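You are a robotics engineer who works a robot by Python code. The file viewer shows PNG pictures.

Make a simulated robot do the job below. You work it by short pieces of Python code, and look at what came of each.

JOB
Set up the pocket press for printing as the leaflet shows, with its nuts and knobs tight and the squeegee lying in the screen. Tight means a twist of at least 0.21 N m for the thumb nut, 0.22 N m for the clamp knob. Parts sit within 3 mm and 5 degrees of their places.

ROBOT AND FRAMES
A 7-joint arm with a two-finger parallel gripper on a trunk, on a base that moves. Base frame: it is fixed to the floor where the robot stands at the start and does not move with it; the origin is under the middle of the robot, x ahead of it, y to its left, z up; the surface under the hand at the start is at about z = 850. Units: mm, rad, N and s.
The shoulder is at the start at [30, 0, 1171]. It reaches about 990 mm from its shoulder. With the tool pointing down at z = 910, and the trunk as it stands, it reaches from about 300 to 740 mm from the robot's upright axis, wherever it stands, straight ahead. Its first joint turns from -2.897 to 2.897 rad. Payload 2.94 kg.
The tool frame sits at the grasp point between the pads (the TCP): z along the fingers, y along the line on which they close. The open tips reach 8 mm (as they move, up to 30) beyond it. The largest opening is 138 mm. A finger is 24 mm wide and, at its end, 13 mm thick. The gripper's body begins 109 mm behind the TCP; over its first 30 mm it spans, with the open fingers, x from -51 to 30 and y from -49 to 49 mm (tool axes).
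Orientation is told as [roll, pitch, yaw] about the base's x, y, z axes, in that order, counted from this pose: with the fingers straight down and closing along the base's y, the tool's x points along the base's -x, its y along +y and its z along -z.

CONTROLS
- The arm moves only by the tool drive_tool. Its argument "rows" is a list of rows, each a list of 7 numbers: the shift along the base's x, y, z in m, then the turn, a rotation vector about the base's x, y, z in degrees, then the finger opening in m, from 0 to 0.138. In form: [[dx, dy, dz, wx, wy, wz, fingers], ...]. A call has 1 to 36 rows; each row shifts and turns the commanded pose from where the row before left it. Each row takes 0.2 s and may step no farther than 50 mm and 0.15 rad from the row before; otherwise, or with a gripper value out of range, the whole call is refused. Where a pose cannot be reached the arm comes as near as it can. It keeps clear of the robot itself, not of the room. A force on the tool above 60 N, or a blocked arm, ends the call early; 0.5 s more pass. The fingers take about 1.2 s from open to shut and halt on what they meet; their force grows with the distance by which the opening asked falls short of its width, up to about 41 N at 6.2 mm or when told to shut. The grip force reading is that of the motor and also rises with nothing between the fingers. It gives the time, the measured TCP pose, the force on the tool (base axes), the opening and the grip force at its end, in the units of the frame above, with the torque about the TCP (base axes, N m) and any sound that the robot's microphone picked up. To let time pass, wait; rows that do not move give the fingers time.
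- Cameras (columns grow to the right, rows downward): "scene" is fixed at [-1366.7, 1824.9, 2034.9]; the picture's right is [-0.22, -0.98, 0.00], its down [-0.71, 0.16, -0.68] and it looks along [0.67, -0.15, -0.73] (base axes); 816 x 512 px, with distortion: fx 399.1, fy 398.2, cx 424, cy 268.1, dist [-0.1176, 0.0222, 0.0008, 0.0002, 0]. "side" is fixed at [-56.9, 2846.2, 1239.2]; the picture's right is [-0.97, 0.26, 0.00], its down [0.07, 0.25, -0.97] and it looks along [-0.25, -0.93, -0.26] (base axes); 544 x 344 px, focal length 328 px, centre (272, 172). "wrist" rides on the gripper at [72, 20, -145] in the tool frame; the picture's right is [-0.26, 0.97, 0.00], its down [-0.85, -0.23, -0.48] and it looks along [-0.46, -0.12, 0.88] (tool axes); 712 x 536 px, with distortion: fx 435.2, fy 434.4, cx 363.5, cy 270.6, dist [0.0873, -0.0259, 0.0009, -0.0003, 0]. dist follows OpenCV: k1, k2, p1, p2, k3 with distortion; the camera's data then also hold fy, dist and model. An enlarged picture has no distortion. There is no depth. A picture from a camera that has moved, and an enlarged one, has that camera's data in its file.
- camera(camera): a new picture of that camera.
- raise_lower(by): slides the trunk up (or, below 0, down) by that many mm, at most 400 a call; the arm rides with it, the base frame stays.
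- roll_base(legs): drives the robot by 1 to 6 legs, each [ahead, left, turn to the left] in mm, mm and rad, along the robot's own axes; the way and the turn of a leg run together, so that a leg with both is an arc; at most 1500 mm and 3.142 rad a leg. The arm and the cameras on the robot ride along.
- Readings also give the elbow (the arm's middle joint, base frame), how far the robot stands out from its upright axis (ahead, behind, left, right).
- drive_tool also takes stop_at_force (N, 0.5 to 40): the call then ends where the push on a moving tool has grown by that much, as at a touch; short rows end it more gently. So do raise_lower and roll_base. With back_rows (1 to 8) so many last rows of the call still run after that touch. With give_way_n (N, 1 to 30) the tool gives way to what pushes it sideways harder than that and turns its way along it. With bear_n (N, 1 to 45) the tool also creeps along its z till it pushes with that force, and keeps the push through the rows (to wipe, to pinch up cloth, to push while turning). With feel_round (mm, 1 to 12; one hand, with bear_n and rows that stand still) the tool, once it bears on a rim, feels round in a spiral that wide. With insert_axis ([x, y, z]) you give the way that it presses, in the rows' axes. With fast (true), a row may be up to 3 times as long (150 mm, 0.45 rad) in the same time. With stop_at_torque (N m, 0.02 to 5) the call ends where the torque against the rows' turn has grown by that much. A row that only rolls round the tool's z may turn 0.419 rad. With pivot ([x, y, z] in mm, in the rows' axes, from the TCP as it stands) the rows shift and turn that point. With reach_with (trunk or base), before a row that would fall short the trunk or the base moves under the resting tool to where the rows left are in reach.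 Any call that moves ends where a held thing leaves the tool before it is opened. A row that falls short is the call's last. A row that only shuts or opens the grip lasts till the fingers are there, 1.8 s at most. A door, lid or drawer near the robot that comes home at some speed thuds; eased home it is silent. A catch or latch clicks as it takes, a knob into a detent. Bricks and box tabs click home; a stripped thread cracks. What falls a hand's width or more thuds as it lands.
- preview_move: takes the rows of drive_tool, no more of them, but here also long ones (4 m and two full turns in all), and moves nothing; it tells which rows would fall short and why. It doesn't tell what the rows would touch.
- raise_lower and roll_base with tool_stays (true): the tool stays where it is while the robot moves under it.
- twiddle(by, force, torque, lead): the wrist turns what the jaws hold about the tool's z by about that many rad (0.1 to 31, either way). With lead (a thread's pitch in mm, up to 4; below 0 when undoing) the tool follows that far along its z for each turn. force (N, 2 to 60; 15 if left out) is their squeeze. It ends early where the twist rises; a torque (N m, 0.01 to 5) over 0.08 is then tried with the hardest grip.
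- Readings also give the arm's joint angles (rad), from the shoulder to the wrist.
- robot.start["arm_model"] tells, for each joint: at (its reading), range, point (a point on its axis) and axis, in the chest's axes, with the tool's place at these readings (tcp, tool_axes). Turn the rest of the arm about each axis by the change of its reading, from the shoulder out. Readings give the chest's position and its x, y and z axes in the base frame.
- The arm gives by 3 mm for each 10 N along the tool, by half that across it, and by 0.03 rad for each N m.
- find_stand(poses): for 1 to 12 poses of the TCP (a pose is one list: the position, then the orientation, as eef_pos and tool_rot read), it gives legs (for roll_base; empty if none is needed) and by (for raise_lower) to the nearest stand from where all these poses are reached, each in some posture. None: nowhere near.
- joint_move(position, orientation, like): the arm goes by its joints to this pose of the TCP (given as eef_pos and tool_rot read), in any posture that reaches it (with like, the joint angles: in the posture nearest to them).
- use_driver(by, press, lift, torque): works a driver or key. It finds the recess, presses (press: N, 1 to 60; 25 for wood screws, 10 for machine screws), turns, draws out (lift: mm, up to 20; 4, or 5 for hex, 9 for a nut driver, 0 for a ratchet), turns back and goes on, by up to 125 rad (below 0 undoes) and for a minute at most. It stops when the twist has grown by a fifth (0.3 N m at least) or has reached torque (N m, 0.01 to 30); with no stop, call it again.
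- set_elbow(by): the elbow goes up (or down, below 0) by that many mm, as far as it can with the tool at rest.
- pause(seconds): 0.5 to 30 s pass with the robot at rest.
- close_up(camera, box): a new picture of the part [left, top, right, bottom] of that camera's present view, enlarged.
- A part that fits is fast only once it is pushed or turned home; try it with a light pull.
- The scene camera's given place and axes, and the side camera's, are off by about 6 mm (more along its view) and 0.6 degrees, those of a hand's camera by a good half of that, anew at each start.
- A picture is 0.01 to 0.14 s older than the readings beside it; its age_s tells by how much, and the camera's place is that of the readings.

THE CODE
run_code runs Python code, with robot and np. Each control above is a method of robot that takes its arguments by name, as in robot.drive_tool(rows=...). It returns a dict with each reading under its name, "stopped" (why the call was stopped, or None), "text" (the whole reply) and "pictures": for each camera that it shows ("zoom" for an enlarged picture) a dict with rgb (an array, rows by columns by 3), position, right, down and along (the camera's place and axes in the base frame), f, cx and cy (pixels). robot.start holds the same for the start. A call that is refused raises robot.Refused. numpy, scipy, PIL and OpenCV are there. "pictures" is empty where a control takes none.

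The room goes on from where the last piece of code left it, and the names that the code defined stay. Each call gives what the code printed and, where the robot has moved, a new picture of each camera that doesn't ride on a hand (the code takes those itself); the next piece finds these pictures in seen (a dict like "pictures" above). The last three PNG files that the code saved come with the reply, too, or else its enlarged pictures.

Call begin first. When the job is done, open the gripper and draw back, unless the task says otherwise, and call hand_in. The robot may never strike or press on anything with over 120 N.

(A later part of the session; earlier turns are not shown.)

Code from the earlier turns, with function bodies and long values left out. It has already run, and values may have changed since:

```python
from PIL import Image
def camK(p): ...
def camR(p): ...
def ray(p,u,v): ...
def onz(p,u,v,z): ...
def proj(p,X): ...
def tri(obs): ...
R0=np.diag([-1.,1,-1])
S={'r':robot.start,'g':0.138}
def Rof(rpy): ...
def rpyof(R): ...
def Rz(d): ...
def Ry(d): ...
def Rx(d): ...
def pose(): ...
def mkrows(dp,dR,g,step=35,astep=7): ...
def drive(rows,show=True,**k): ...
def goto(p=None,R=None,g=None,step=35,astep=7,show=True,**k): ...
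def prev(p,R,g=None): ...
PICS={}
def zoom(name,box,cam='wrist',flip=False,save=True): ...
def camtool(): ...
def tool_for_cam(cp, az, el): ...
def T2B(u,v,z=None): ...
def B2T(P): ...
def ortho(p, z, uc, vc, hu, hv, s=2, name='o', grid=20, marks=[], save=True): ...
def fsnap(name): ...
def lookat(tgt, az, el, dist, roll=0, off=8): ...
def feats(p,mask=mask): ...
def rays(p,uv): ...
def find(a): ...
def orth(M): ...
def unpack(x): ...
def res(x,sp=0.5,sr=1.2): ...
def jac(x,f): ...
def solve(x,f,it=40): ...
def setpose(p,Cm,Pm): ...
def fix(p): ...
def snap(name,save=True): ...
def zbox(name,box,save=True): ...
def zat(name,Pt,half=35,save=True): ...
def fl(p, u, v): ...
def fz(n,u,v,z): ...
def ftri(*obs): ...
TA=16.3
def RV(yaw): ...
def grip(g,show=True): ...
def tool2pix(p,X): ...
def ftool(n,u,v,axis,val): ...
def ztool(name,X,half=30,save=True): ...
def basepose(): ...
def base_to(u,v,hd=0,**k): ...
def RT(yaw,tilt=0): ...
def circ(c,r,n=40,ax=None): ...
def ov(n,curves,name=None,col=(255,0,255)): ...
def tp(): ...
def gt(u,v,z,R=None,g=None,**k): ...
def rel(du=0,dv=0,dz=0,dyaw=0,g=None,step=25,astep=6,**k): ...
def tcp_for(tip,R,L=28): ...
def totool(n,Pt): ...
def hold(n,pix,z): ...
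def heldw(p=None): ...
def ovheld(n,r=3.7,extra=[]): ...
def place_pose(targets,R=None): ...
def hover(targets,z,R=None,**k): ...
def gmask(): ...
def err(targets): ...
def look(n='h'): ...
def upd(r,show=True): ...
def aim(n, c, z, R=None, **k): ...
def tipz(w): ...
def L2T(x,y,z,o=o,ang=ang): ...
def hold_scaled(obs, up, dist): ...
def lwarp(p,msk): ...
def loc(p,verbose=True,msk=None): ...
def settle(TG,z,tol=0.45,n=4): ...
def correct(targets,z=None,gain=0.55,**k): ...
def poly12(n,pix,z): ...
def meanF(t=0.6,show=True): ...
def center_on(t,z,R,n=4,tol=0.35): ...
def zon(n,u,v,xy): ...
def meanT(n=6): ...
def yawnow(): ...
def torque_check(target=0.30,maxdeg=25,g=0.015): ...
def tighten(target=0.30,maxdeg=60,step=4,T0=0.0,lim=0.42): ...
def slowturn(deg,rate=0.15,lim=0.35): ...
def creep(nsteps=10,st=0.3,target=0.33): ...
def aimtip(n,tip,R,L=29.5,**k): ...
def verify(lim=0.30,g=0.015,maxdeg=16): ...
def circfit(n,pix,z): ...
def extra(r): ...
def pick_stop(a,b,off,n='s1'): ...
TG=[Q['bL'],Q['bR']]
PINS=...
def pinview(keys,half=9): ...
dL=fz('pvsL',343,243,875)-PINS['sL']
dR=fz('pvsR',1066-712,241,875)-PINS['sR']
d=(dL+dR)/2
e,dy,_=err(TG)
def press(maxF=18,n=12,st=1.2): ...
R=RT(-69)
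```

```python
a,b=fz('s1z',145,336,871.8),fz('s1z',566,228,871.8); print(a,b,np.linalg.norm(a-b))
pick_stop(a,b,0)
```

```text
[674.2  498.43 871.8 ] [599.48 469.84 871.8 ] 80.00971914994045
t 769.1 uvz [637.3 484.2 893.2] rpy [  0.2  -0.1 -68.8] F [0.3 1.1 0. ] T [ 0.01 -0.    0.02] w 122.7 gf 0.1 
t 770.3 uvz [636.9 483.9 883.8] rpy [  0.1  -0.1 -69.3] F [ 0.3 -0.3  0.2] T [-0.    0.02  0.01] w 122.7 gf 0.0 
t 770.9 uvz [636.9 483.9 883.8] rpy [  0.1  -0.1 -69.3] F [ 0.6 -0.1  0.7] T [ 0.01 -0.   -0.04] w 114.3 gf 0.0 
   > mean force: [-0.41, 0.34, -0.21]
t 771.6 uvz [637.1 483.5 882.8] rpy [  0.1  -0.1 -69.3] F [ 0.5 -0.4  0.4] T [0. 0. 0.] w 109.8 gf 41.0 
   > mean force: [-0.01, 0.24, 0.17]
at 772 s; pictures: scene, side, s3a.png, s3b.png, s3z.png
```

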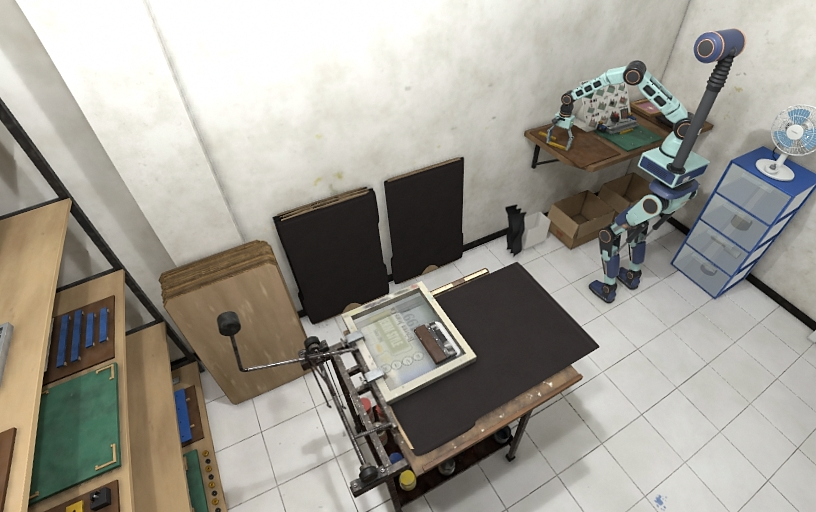

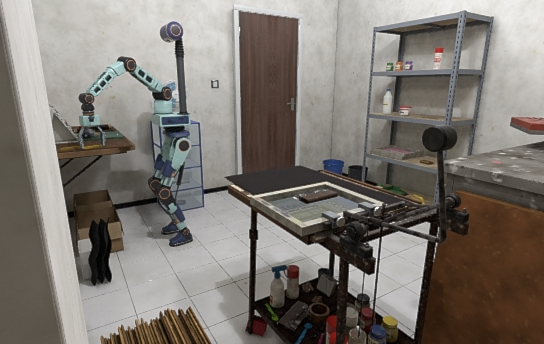

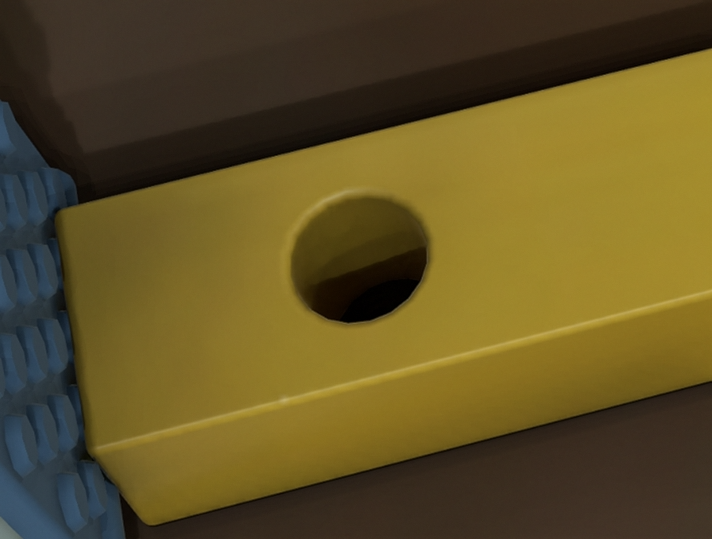

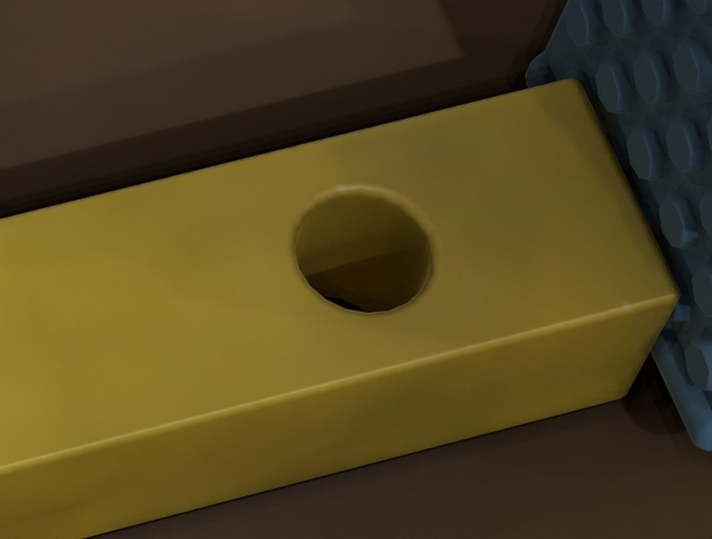

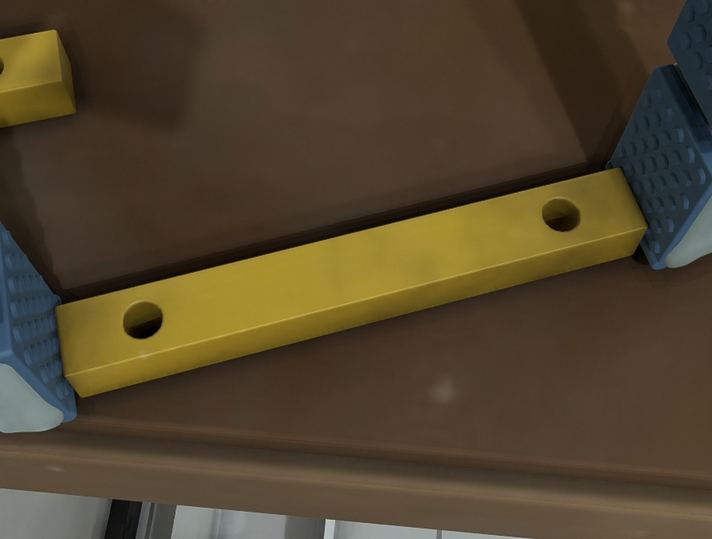

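```python
up=PICS['s3']['tool'][1][2].copy()
hold_scaled([('s3a',360,256),('s3b',364.5,249)],up,80.15); print(heldw(PICS['s3']))
rel(dz=8,step=4); rel(dz=100)
TG=[PINS['sR'],PINS['fR']]
gt(520,200,990,RT(-90)); gt(484,-120,980)
hover(TG,935,step=15); hover(TG,915,step=10)
look(); err(TG)
Image.fromarray(S['last']['rgb'][::-1,::-1]).save('h.png')
pinview(['sR','fR'])
```

```text
held {'pts': array([[ -0.48,  39.51,  11.8 ],
       [ -0.82, -40.64,  11.58]]), 'up': array([-0.,  0., -1.])}
(array([[674.51, 497.3 , 871.59],
       [599.64, 468.71, 871.59]]), array([-0.,  0.,  1.]))
t 772.4 uvz [637.1 485.8 890.6] rpy [  0.1  -0.1 -69.3] F [ 0.2  0.  -0.3] T [-0.01  0.01 -0.01] w 109.8 gf 40.8 
t 773.6 uvz [638.5 484.1 990.5] rpy [  0.2   0.1 -69.4] F [-0.5  0.5  0.2] T [ 0.03 -0.02 -0.01] w 109.8 gf 41.3 
t 775.9 uvz [518.5 200.8 990.5] rpy [  0.1   0.2 -89.7] F [ 0.4 -0.4 -0.3] T [-0.    0.02 -0.01] w 109.8 gf 40.9 
t 778.3 uvz [ 483.6 -121.8  979.3] rpy [ -0.2   0.  -90. ] F [-0.7 -0.6 -0.7] T [-0.    0.02  0.  ] w 109.8 gf 41.1 
t 779.3 uvz [ 485.1 -120.6  945.7] rpy [  0.1  -0.4 -90.2] F [ 1.1 -0.1 -1.1] T [-0.01  0.01 -0.01] w 109.8 gf 41.3 
t 780.2 uvz [ 483.2 -118.6  927.2] rpy [  0.3   0.1 -90.2] F [-0.1 -0.2 -0.3] T [-0.01  0.    0.  ] w 109.8 gf 41.0 
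loc: few 0
held at [[524.36, -118.99, 915.79], [444.21, -119.11, 915.56]] err [-0.18 -1.05] dyaw -0.09 tilt [-0.16 -0.14]
[(539, 712, 3), (539, 712, 3)]
at 780 s; pictures: scene, side, h.png, pins.png
```

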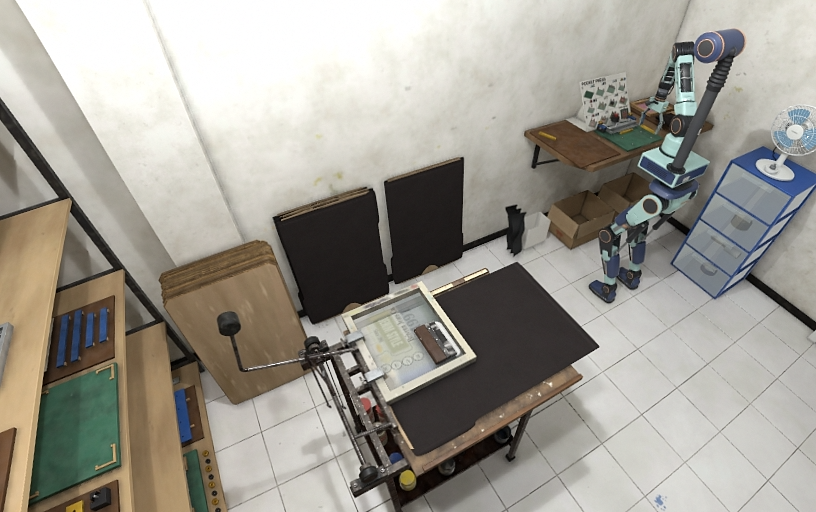

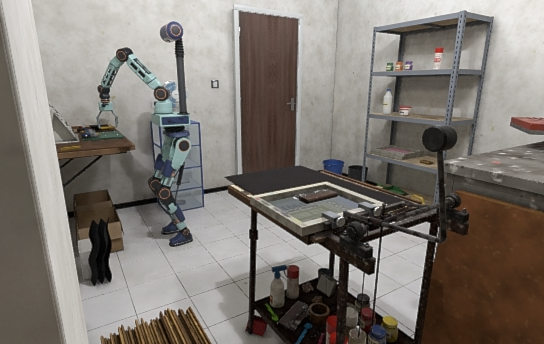

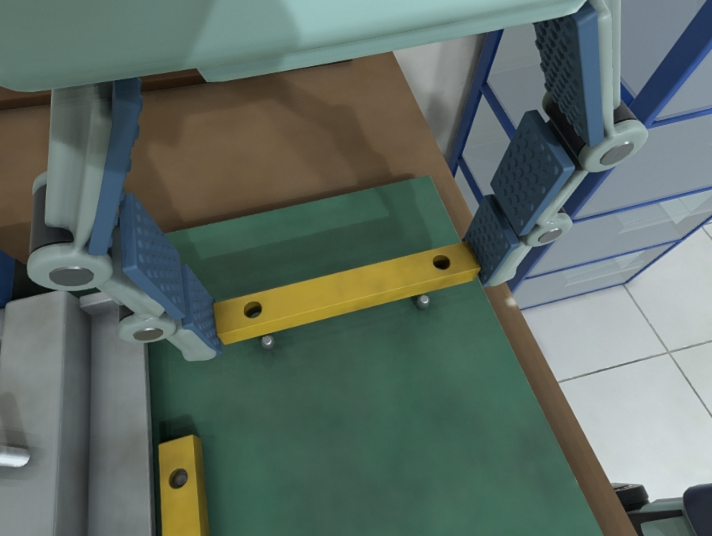

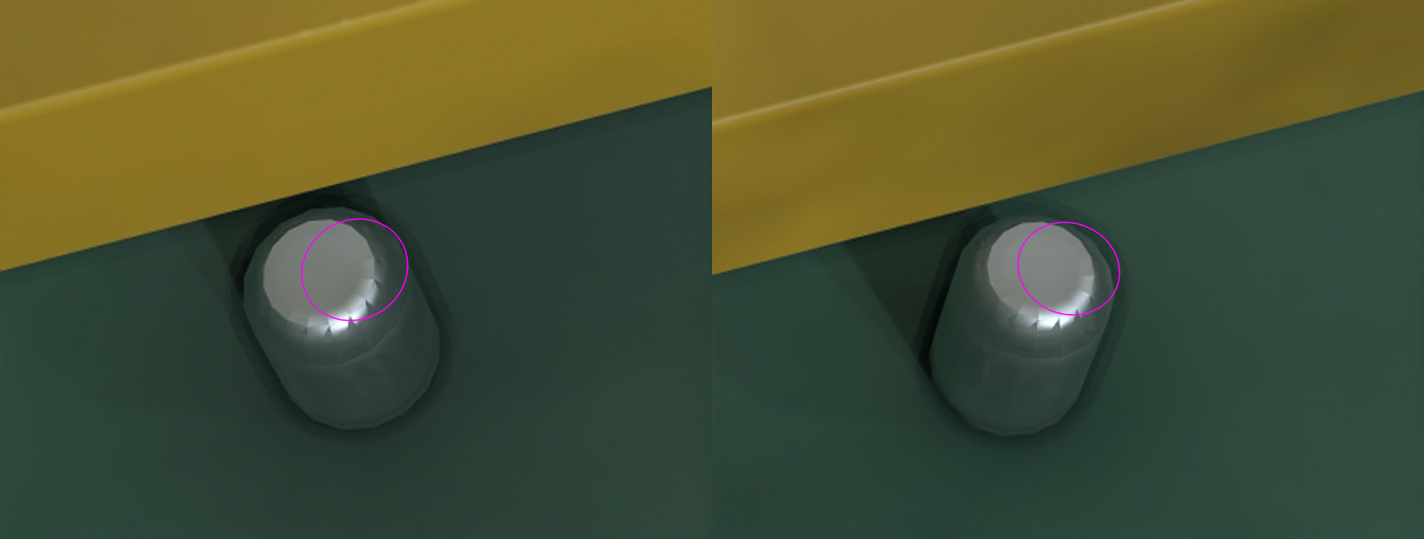

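```python
TG2=[fz('pvsR',319,272,875),fz('pvfR',1040-712,271,875)]; print(TG2,np.linalg.norm(TG2[0]-TG2[1]))
err(TG2); correct(TG2,892); look(); err(TG2)
r=rel(dz=-17,step=1,stop_at_force=5)
look(); err(TG2); meanF()
ztool('hz',(0,0,20),50)
```

```text
[array([ 525.44, -120.33,  875.  ]), array([ 445.07, -120.27,  875.  ])] 80.37310437774316
held at [[524.36, -118.99, 915.79], [444.21, -119.11, 915.56]] err [ 0.97 -1.25] dyaw -0.13 tilt [-0.16 -0.14]
t 781.3 uvz [ 485.2 -118.4  903.6] rpy [  0.3   0.1 -90.2] F [ 0.6  0.3 -0.3] T [-0.01  0.01  0.02] w 109.8 gf 41.7 
loc: few 0
held at [[524.23, -119.49, 892.55], [444.08, -119.62, 892.37]] err [ 1.09 -0.74] dyaw -0.14 tilt [-0.13 -0.1 ]
t 785.1 uvz [ 484.6 -117.2  890.1] rpy [  0.2   0.1 -90.2] F [0.5 0.3 1.3] T [ 0.03 -0.02 -0.01] w 109.8 gf 40.6 STOP
   > stopped in row 17: the force on the tool changed by as much as was asked
loc: few 0
held at [[524.52, -118.12, 878.8], [444.37, -118.29, 878.74]] err [ 0.81 -2.09] dyaw -0.16 tilt [-0.04 -0.11]
meanF [-0.16  0.    0.4 ] T [-0.02  0.05  0.  ] z 890.1
at 786 s; pictures: scene, side, hz.png
```

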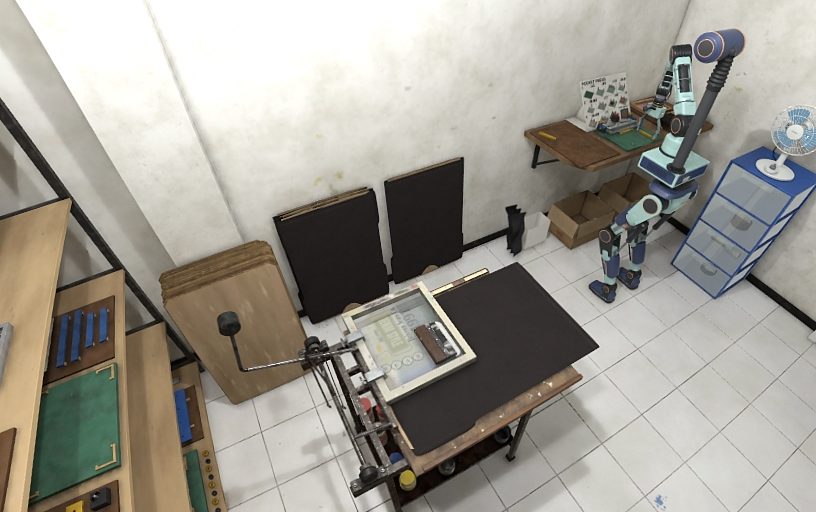

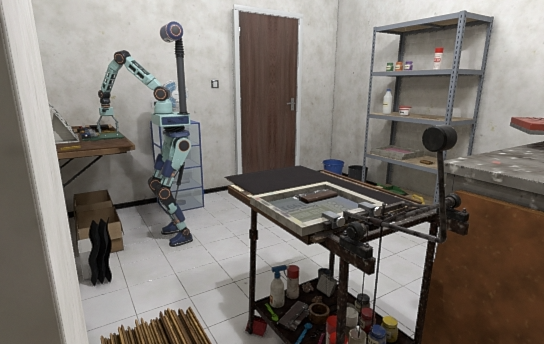

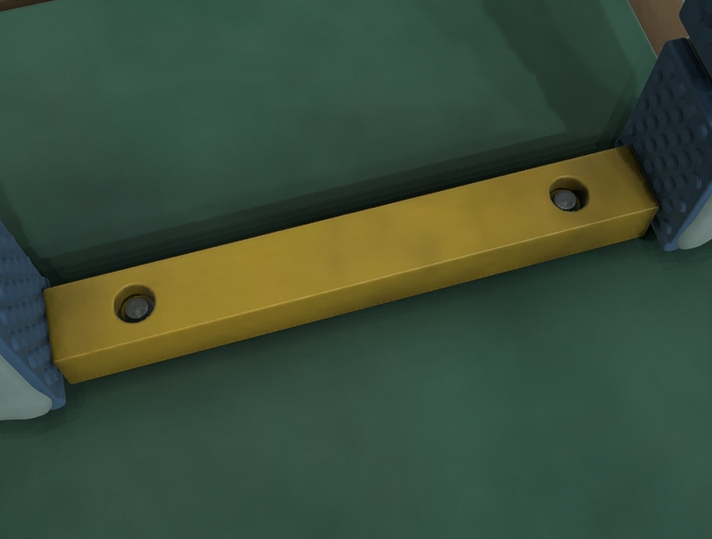

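```python
press(12)
grip(0.119); rel(dz=30,step=8,stop_at_force=5); rel(dz=80)
R=RT(-71.5)
gt(560,200,1000,R,0.124); gt(700,430,985,R); prev(T2B(759,457,930),R); gt(759,457,930)
snap('s1'); zat('s1z',(759,457,871),50)
```

```text
1.2 [0.4 0.1 2.5] 890.1 [] []
2.4 [-0.1  0.9  7.5] 890.1 [] []
3.6 [-0.1  0.9  9.2] 890.0 [] []
4.8 [-0.4  1.1 11.8] 890.0 [] []
6.0 [-0.8  1.5 13.8] 890.0 [] []
t 791.7 uvz [ 484.6 -117.5  890.1] rpy [  0.2   0.  -90.1] F [ 0.4 -0.   1.3] T [-0.02 -0.02 -0.02] w 109.8 gf 41.1 
meanF [0.47 0.04 2.66] T [-0.    0.02 -0.04] z 890.1
t 793.0 uvz [ 483.4 -118.7  889.5] rpy [  0.2   0.  -90.1] F [-0.5 -0.3 -0.6] T [-0.03  0.01 -0.02] w 119.3 gf 0.0 
   > mean force: [0.15, 0.11, 1.33]
t 794.6 uvz [ 485.2 -119.   919.1] rpy [  0.2   0.  -90.1] F [-0.1 -0.1  0.8] T [-0.03 -0.    0.02] w 119.3 gf 0.0 
t 795.8 uvz [ 484.  -119.1  999.2] rpy [  0.2   0.  -90.1] F [ 0.  -0.3 -0.6] T [ 0.04 -0.01 -0.01] w 119.3 gf 0.1 
t 798.3 uvz [ 560.6  201.8 1000.6] rpy [  0.2   0.  -71.7] F [-0.9  1.   0.9] T [ 0.02 -0.05  0.01] w 124.4 gf 0.1 
t 800.3 uvz [699.6 430.4 985.8] rpy [ -0.1   0.1 -71.2] F [ 0.2 -0.9  0.3] T [-0.02 -0.04 -0.04] w 124.4 gf 0.0 
every row is in reach
t 801.3 uvz [758.6 456.7 930. ] rpy [  0.    0.2 -71.2] F [ 0.2  0.7 -0.1] T [ 0.05 -0.01  0.03] w 124.4 gf 0.0
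at 801 s; pictures: scene, side, s1.png, s1z.png
```

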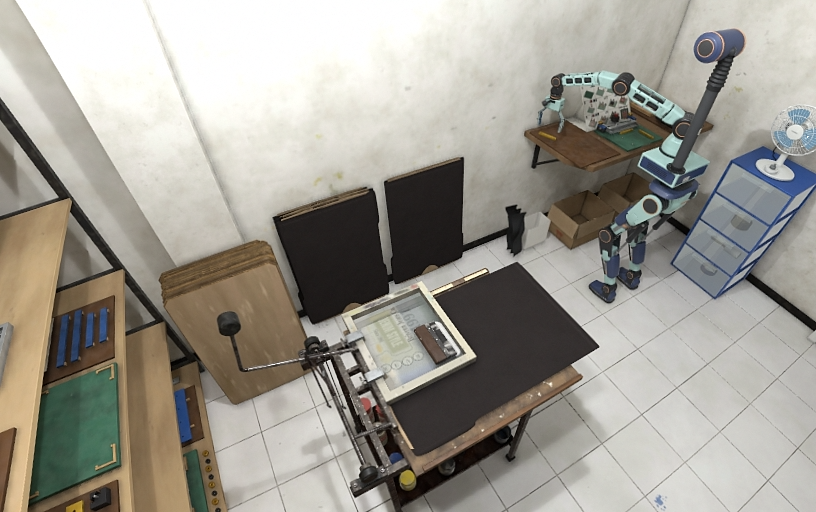

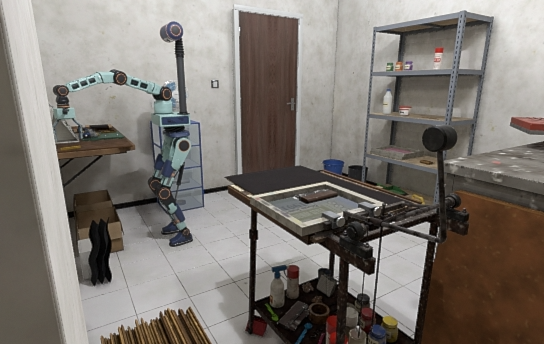

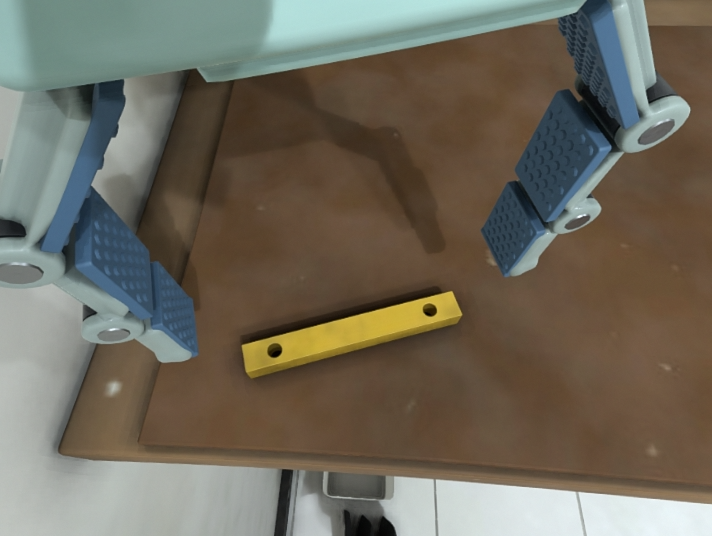

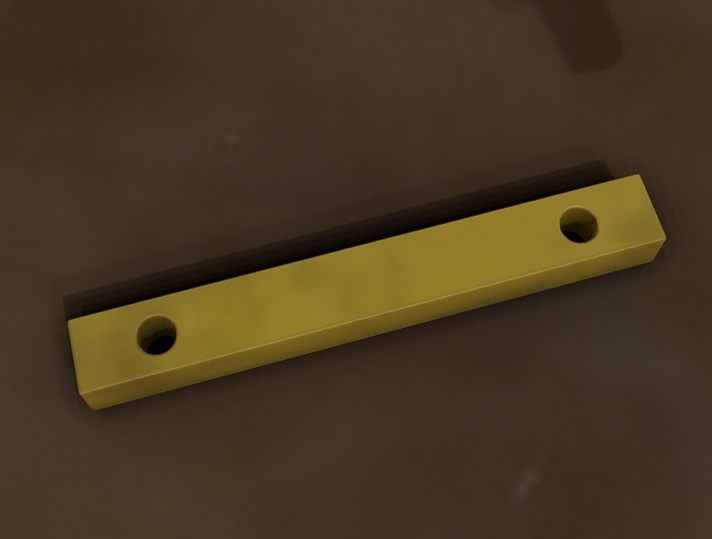

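```python
a,b=fz('s1z',156.5,335,871.8),fz('s1z',579,224,871.8); print(a,b,np.linalg.norm(a-b))
pick_stop(a,b,0)
```

```text
[793.79 471.62 871.8 ] [717.53 445.51 871.8 ] 80.603894402487
t 803.2 uvz [755.8 458.1 892.7] rpy [  0.    0.2 -71.2] F [0.1 0.4 0. ] T [0.   0.04 0.  ] w 121.7 gf 0.0 
t 804.5 uvz [756.1 459.  884.1] rpy [  0.1  -0.1 -70.9] F [-0.5 -0.3  0. ] T [ 0.02 -0.03 -0.02] w 121.7 gf 0.0 
t 805.0 uvz [756.1 459.  884. ] rpy [  0.1  -0.1 -70.9] F [0.3 0.2 0.1] T [-0.01 -0.01  0.  ] w 113.6 gf 0.1 
   > mean force: [0.15, -0.13, -0.13]
t 805.8 uvz [756.1 459.  884.2] rpy [  0.1  -0.1 -70.9] F [-0.5 -0.6  0.1] T [ 0.01 -0.05 -0.02] w 109.8 gf 41.1 
   > mean force: [0.02, 0.09, 0.15]
at 806 s; pictures: scene, side, s3a.png, s3b.png, s3z.png
```

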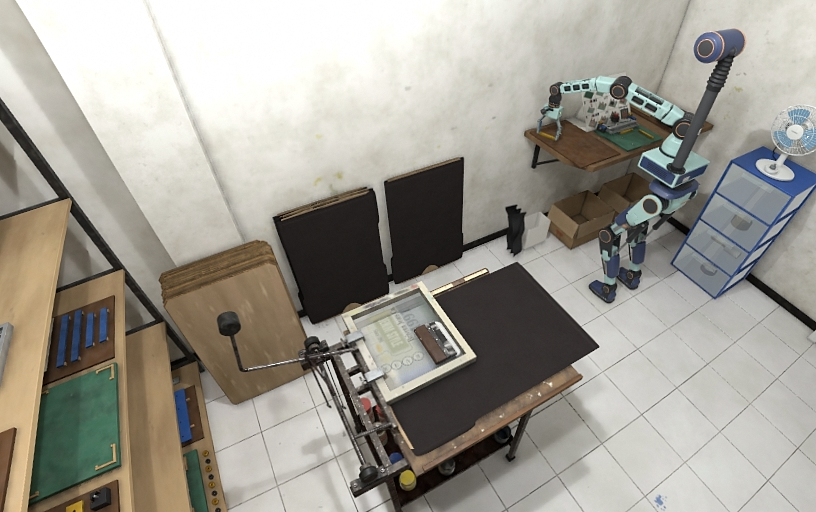

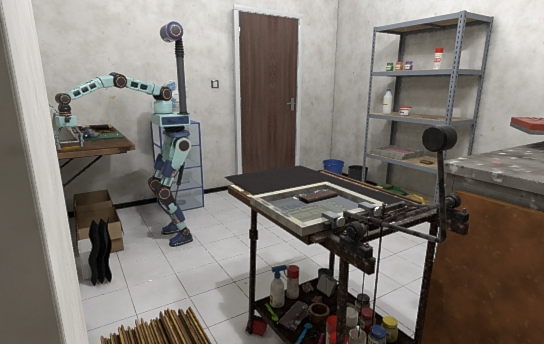

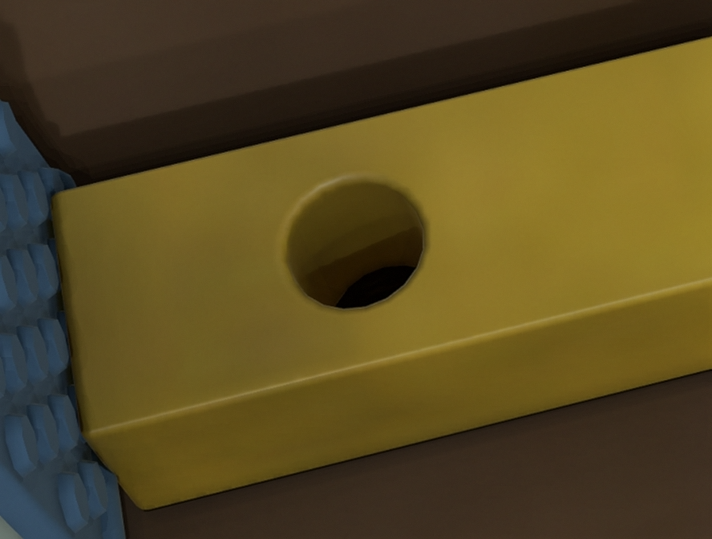

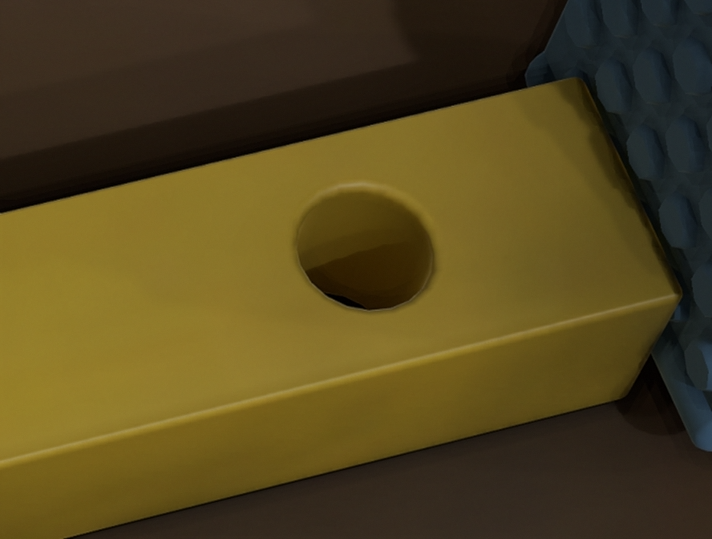

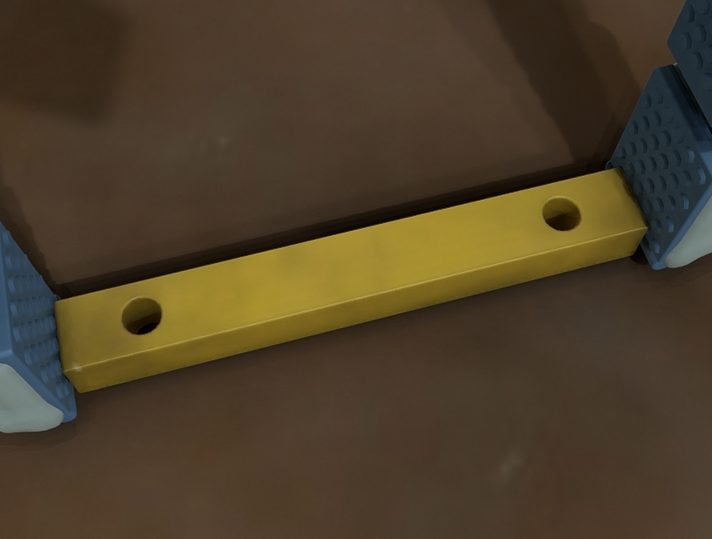

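```python
up=PICS['s3']['tool'][1][2].copy()
hold_scaled([('s3a',356,241),('s3b',366.5,245.5)],up,80.15); print(heldw(PICS['s3']))
rel(dz=8,step=4); rel(du=-50,dv=-20,dz=90)
TG=[PINS['sL'],PINS['fL']]
gt(520,200,985,RT(-90)); gt(484,57,975)
hover(TG,935,step=15); hover(TG,915,step=10)
look(); err(TG)
pinview(['sL','fL'])
```

```text
held {'pts': array([[ -1.09,  39.51,  11.22],
       [ -0.77, -40.64,  11.13]]), 'up': array([-0.,  0., -1.])}
(array([[794.15, 470.86, 872.62],
       [718.27, 445.04, 872.62]]), array([0., 0., 1.]))
t 806.5 uvz [755.8 460.9 893. ] rpy [  0.1  -0.1 -70.9] F [-0.5  0.6 -1.3] T [-0.01 -0.02  0.01] w 109.8 gf 41.2 
t 808.0 uvz [705.8 440.3 980.2] rpy [  0.1  -0.2 -70.9] F [-0.   0.6  0.1] T [-0.03  0.01  0.02] w 109.8 gf 40.8 
t 810.3 uvz [521.  200.  985.6] rpy [  0.2   0.1 -89.9] F [-0.2  0.8 -0.4] T [0.   0.   0.02] w 109.8 gf 41.0 
t 811.6 uvz [481.5  56.9 976.4] rpy [  0.2   0.1 -89.9] F [-0.4 -0.1 -0.8] T [ 0.04 -0.   -0.01] w 109.8 gf 41.0 
t 812.6 uvz [486.8  58.5 944.1] rpy [  0.1  -0.1 -89.9] F [0.4 0.2 1. ] T [-0.02 -0.04 -0.01] w 109.8 gf 40.8 
t 813.5 uvz [484.2  58.3 926.1] rpy [  0.2   0.1 -89.9] F [ 0.3 -0.4 -0.5] T [-0.02  0.01  0.01] w 109.8 gf 40.4 
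loc: few 0
held at [[524.04, 56.97, 915.0], [443.89, 57.14, 914.95]] err [0.13 0.5 ] dyaw 0.19 tilt [-0.04 -0.06]
[(539, 712, 3), (539, 712, 3)]
at 813 s; pictures: scene, side, pins.png
```

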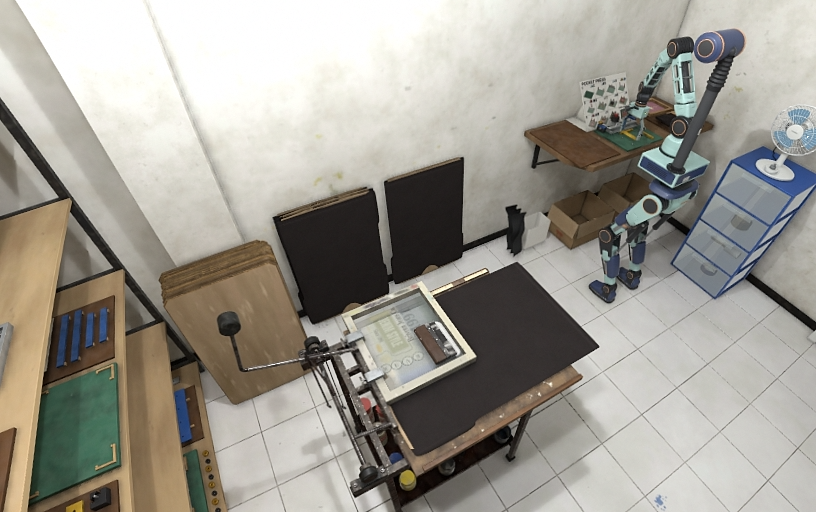

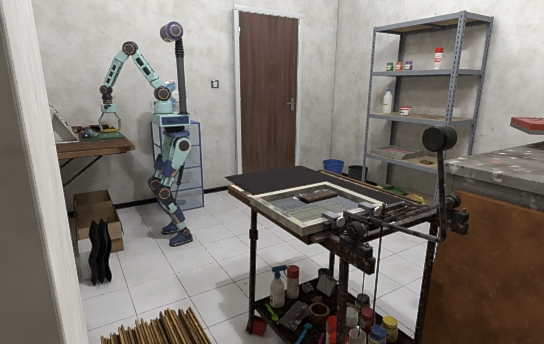

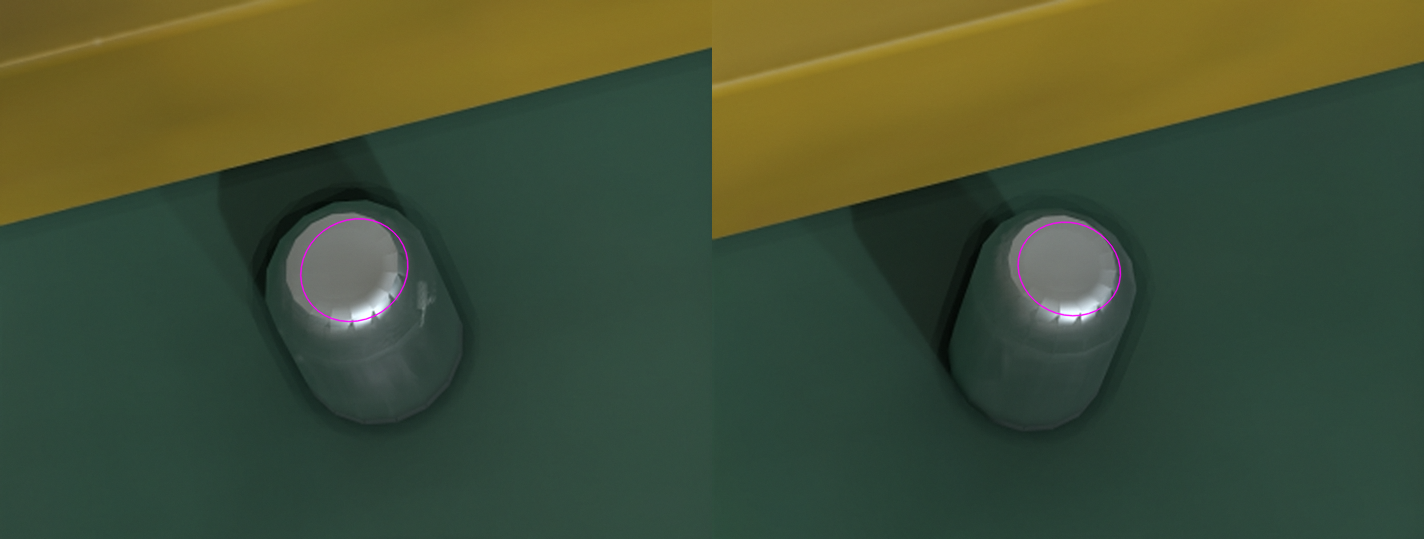

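```python
TG2=[fz('pvsL',343,266,875),fz('pvfL',1062-712,265,875)]; print(TG2,np.linalg.norm(TG2[0]-TG2[1]))
err(TG2); correct(TG2,892); look(); err(TG2)
r=rel(dz=-17,step=1,stop_at_force=5)
look(); err(TG2); meanF()
ztool('hz',(0,0,20),50)
```

```text
[array([524.55,  57.37, 875.  ]), array([444.2 ,  57.31, 875.  ])] 80.3543265486587
held at [[524.04, 56.97, 915.0], [443.89, 57.14, 914.95]] err [0.41 0.29] dyaw 0.17 tilt [-0.04 -0.06]
t 814.4 uvz [486.8  57.4 902.9] rpy [  0.1   0.1 -89.9] F [-0.1  0.5  0.6] T [0.   0.   0.01] w 109.8 gf 41.0 
loc: few 0
held at [[525.33, 56.6, 891.98], [445.18, 56.86, 892.01]] err [-0.89  0.61] dyaw 0.23 tilt [ 0.02 -0.05]
t 818.3 uvz [485.   58.6 890.3] rpy [  0.1   0.1 -89.9] F [-0.4 -0.6  0.2] T [-0.01  0.    0.01] w 109.8 gf 40.5 STOP
   > stopped in row 17: the force on the tool changed by as much as was asked
loc: few 0
held at [[524.34, 57.69, 878.83], [444.19, 57.83, 878.81]] err [ 0.11 -0.42] dyaw 0.14 tilt [-0.02 -0.08]
meanF [-0.05 -0.07  0.  ] T [ 0.02  0.05 -0.01] z 890.3
at 819 s; pictures: scene, side, hz.png
```

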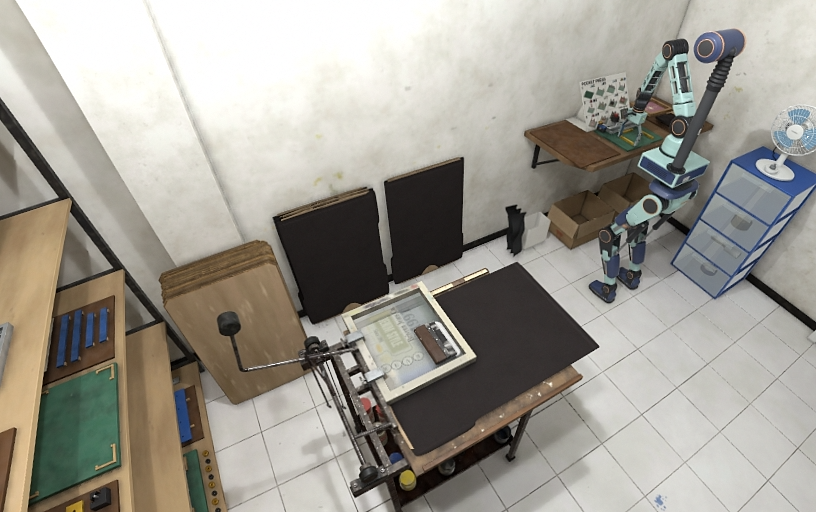

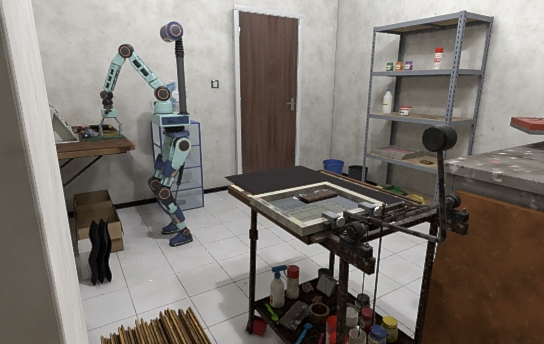

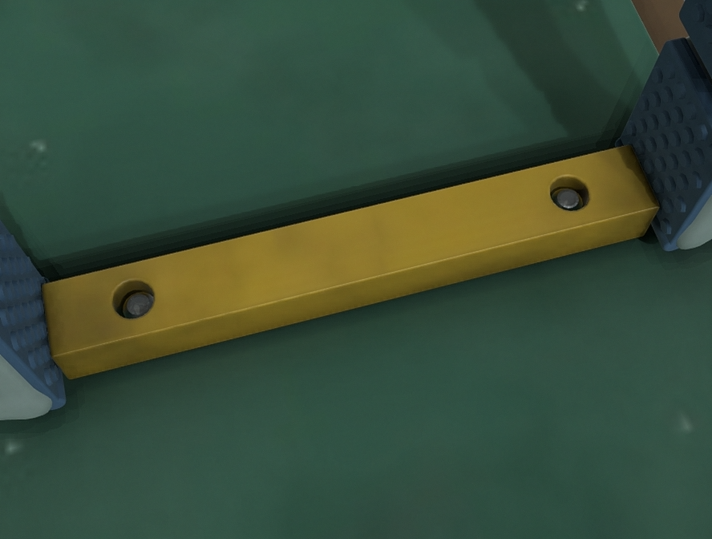

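```python
press(12)
grip(0.119); rel(dz=30,step=8,stop_at_force=5); rel(dz=90)
gt(520,57,1040,RT(0),0.138)
base_to(95,-100)
p,R=lookat((530,-470,880),0,72,380,0,off=4); print(B2T(p)); prev(p,R)
goto(p,R); snap('P0'); 
ortho(PICS['P0'],895,560,-480,170,200,2.2,'o')
```

```text
1.2 [-0.3 -0.3  2.7] 890.3 [] []
2.4 [-0.   0.3  6. ] 890.3 [] []
3.6 [-1.4  0.7 10.8] 890.3 [] []
4.8 [-0.8  0.5 13.5] 890.2 [] []
t 824.2 uvz [484.9  58.5 890.3] rpy [  0.1  -0.1 -89.9] F [-0.7 -0.5  0.1] T [ 0.01 -0.   -0.02] w 109.8 gf 40.5 
meanF [ 0.1  -0.19 -0.47] T [-0.01  0.    0.  ] z 890.3
t 825.8 uvz [484.9  58.5 890.4] rpy [  0.2   0.1 -89.9] F [ 0.8 -0.6  0.4] T [0.01 0.03 0.01] w 119.1 gf 0.1 
   > mean force: [-0.32, -0.08, 0.11]
t 827.4 uvz [484.3  58.4 919.7] rpy [  0.2  -0.1 -89.9] F [-0.2 -0.1 -0.4] T [-0.02 -0.    0.01] w 119.1 gf 0.0 
t 828.6 uvz [ 485.9   57.4 1009.8] rpy [  0.3  -0.1 -89.9] F [-0.2  0.1 -1.1] T [ 0.01 -0.    0.  ] w 119.1 gf 0.0 
t 831.7 uvz [ 519.4   57.7 1040.2] rpy [-0.3 -0.1  0.4] F [ 0.4  0.2 -0.5] T [ 0.01 -0.02 -0.02] w 138.1 gf 0.2 
t 838.6 uvz [ 519.7 -202.9 1039.2] rpy [-0.4 -0.2  0.1] F [ 0.1 -0.5  0.5] T [0.   0.01 0.  ] w 138.1 gf 0.0 STOP
   > stops so far: 1 | stopped in leg 1: the robot was blocked (the scanner: something stands in the base's way); the commanded pose is now the measured one
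base (array([ 95.14, -64.08]), np.float64(0.14388872025462618)) [475.0, 283.0, 283.0, 283.0]
[ 471.11 -470.16 1090.21]
every row is in reach
t 840.7 uvz [ 470.6 -469.8 1091.4] rpy [ 1.8  6.4 15.1] F [-0.4  0.4 -0.3] T [-0.02  0.02  0.01] w 138.1 gf 0.0 
   > stops so far: 1
at 841 s; pictures: scene, side, P0.png, o.png
```

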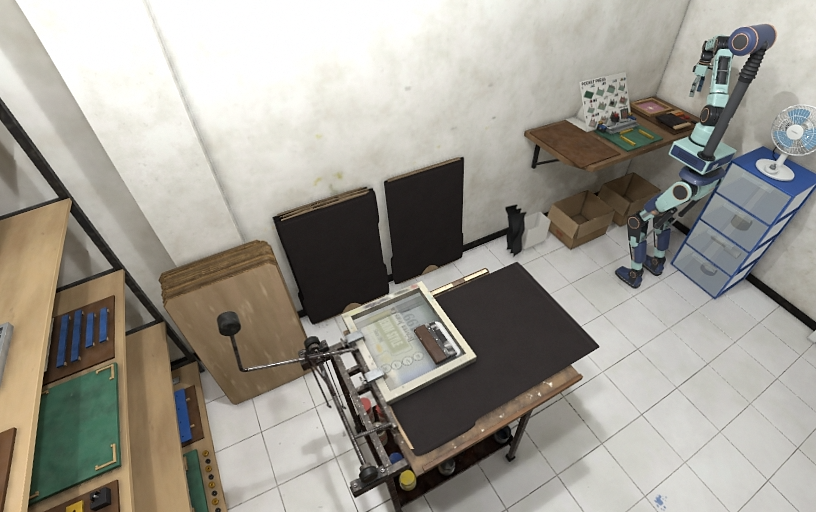

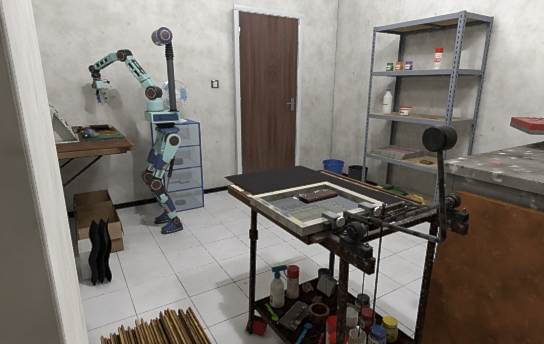

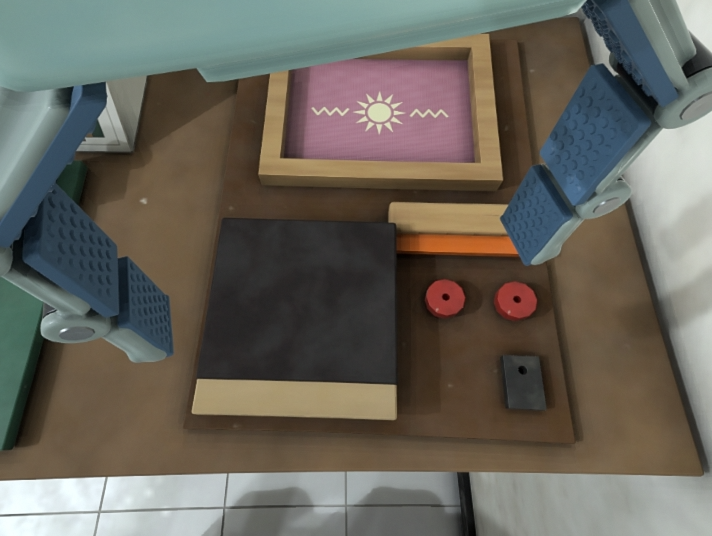

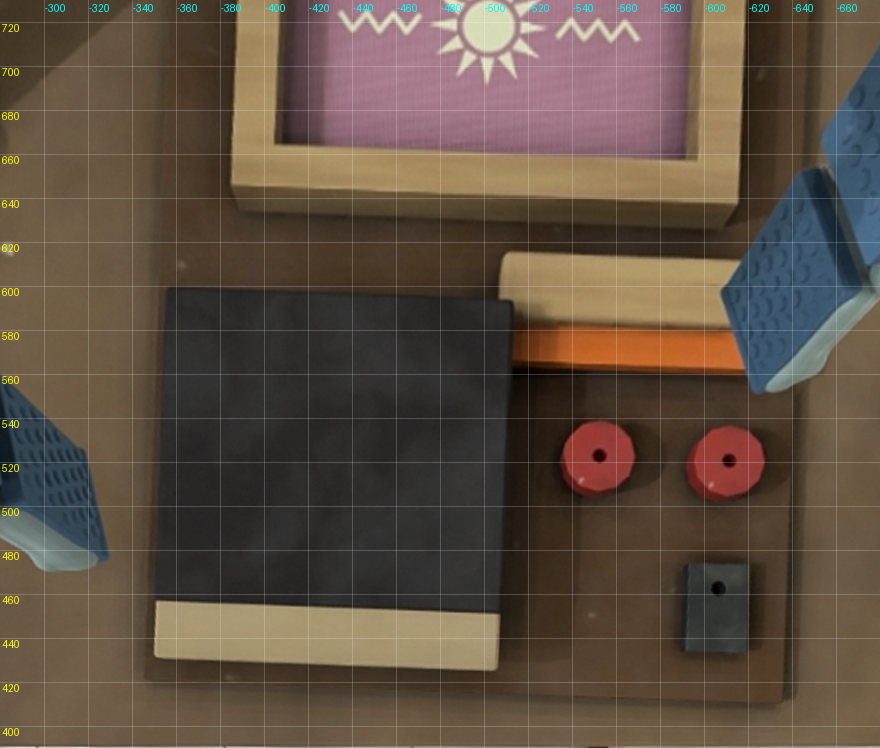

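```python
zat('P0a',(440,-430,895),75); zat('P0b',(590,-430,895),75)
def RH_(yaw=0,pitch=0): return Rz(TA+yaw)@Ry(-90+pitch)@Rz(-90)@R0
print(B2T(RH_().T))
p,R=lookat((470,-440,885),-25,25,300,0,off=0); print(B2T(p),B2T(R[:,2])); prev(p,R)
prev(T2B(370,-430,930),RH_())
print(S['r']['joint angles'])
def flist(P_,R_): return [float(x) for x in list(P_)+list(rpyof(R_))]
r=robot.find_stand(poses=[flist(T2B(370,-430,890),RH_()),flist(T2B(425,-430,890),RH_()),flist(T2B(425,-430,950),RH_())]); print(r['text'])
```

```text
[[ 0.  1. -0.]
 [ 0.  0.  1.]
 [ 1.  0. -0.]]
[ 355.76 -386.9   941.14] [ 0.54 -0.25 -0.8 ]
every row is in reach
every row is in reach
[0.641, 0.557, -0.269, 1.414, 0.056, 1.264, -1.157]
legs: []
by: 0.0
at 841 s; pictures: scene, side, P0a.png, P0b.png
```

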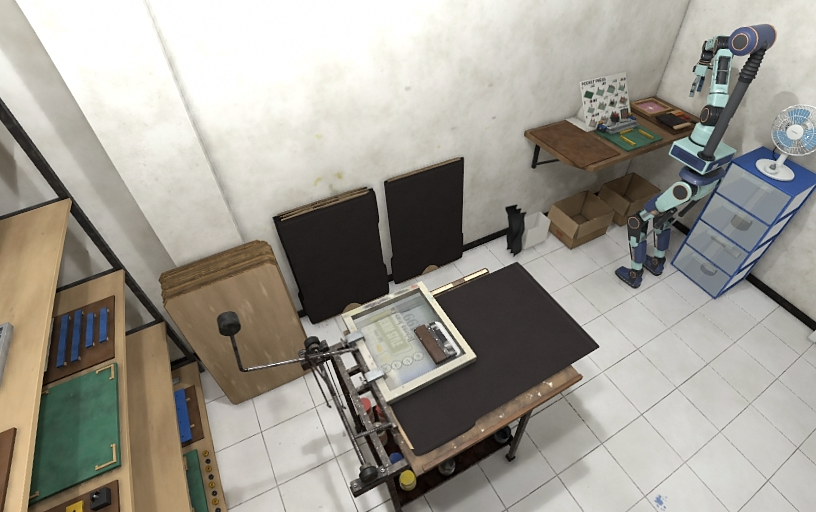

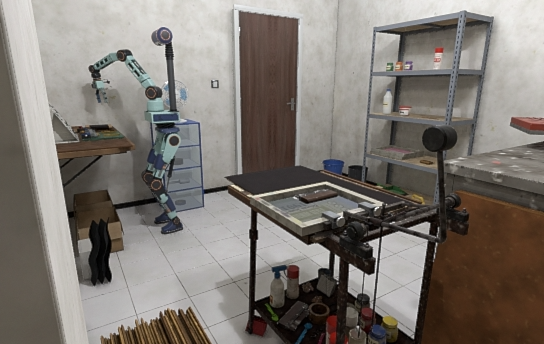

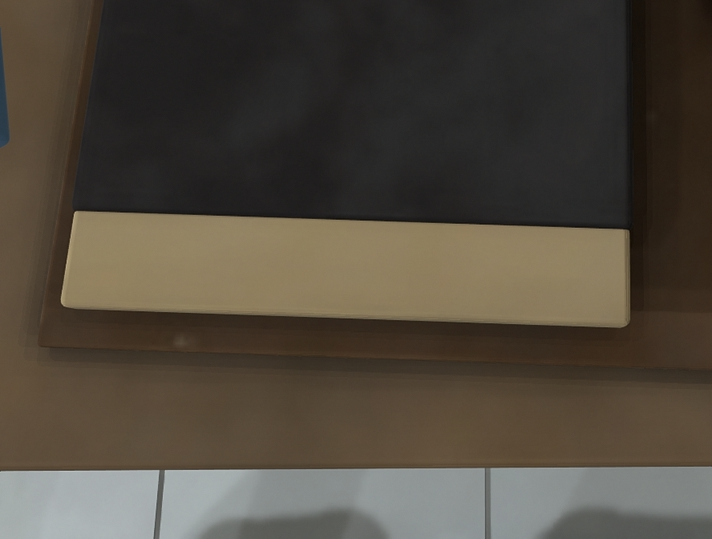

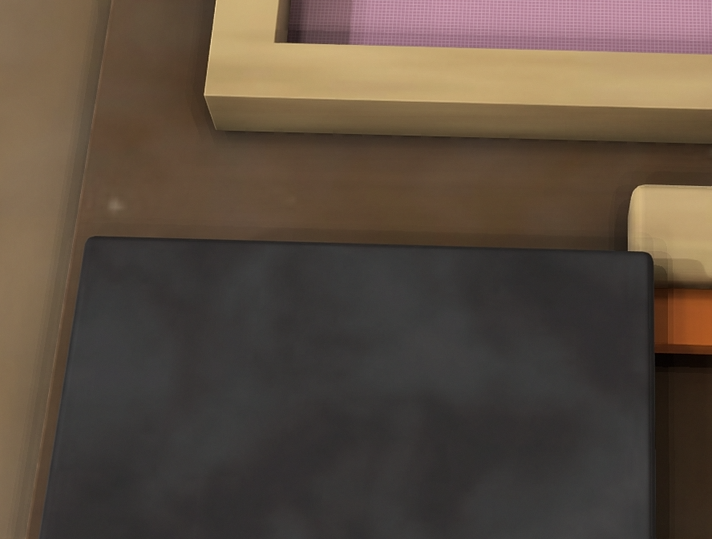

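```python
gt(440,-420,1080,RT(-140,10)); snap('cab0')
gt(440,-250,1120,RT(-135,20)); snap('cab1')
```

```text
t 845.7 uvz [ 439.8 -420.8 1080.1] rpy [  -0.3  -10.  -139.9] F [-0.2  0.9  0.6] T [-0.01 -0.03  0.  ] w 138.1 gf 0.1 
   > stops so far: 1
t 847.3 uvz [ 438.6 -248.8 1118.6] rpy [   0.1  -20.1 -134.9] F [ 0.4 -0.6  0.5] T [-0.02  0.03 -0.02] w 138.1 gf 0.0 
   > stops so far: 1
at 847 s; pictures: scene, side, cab0.png, cab1.png
```

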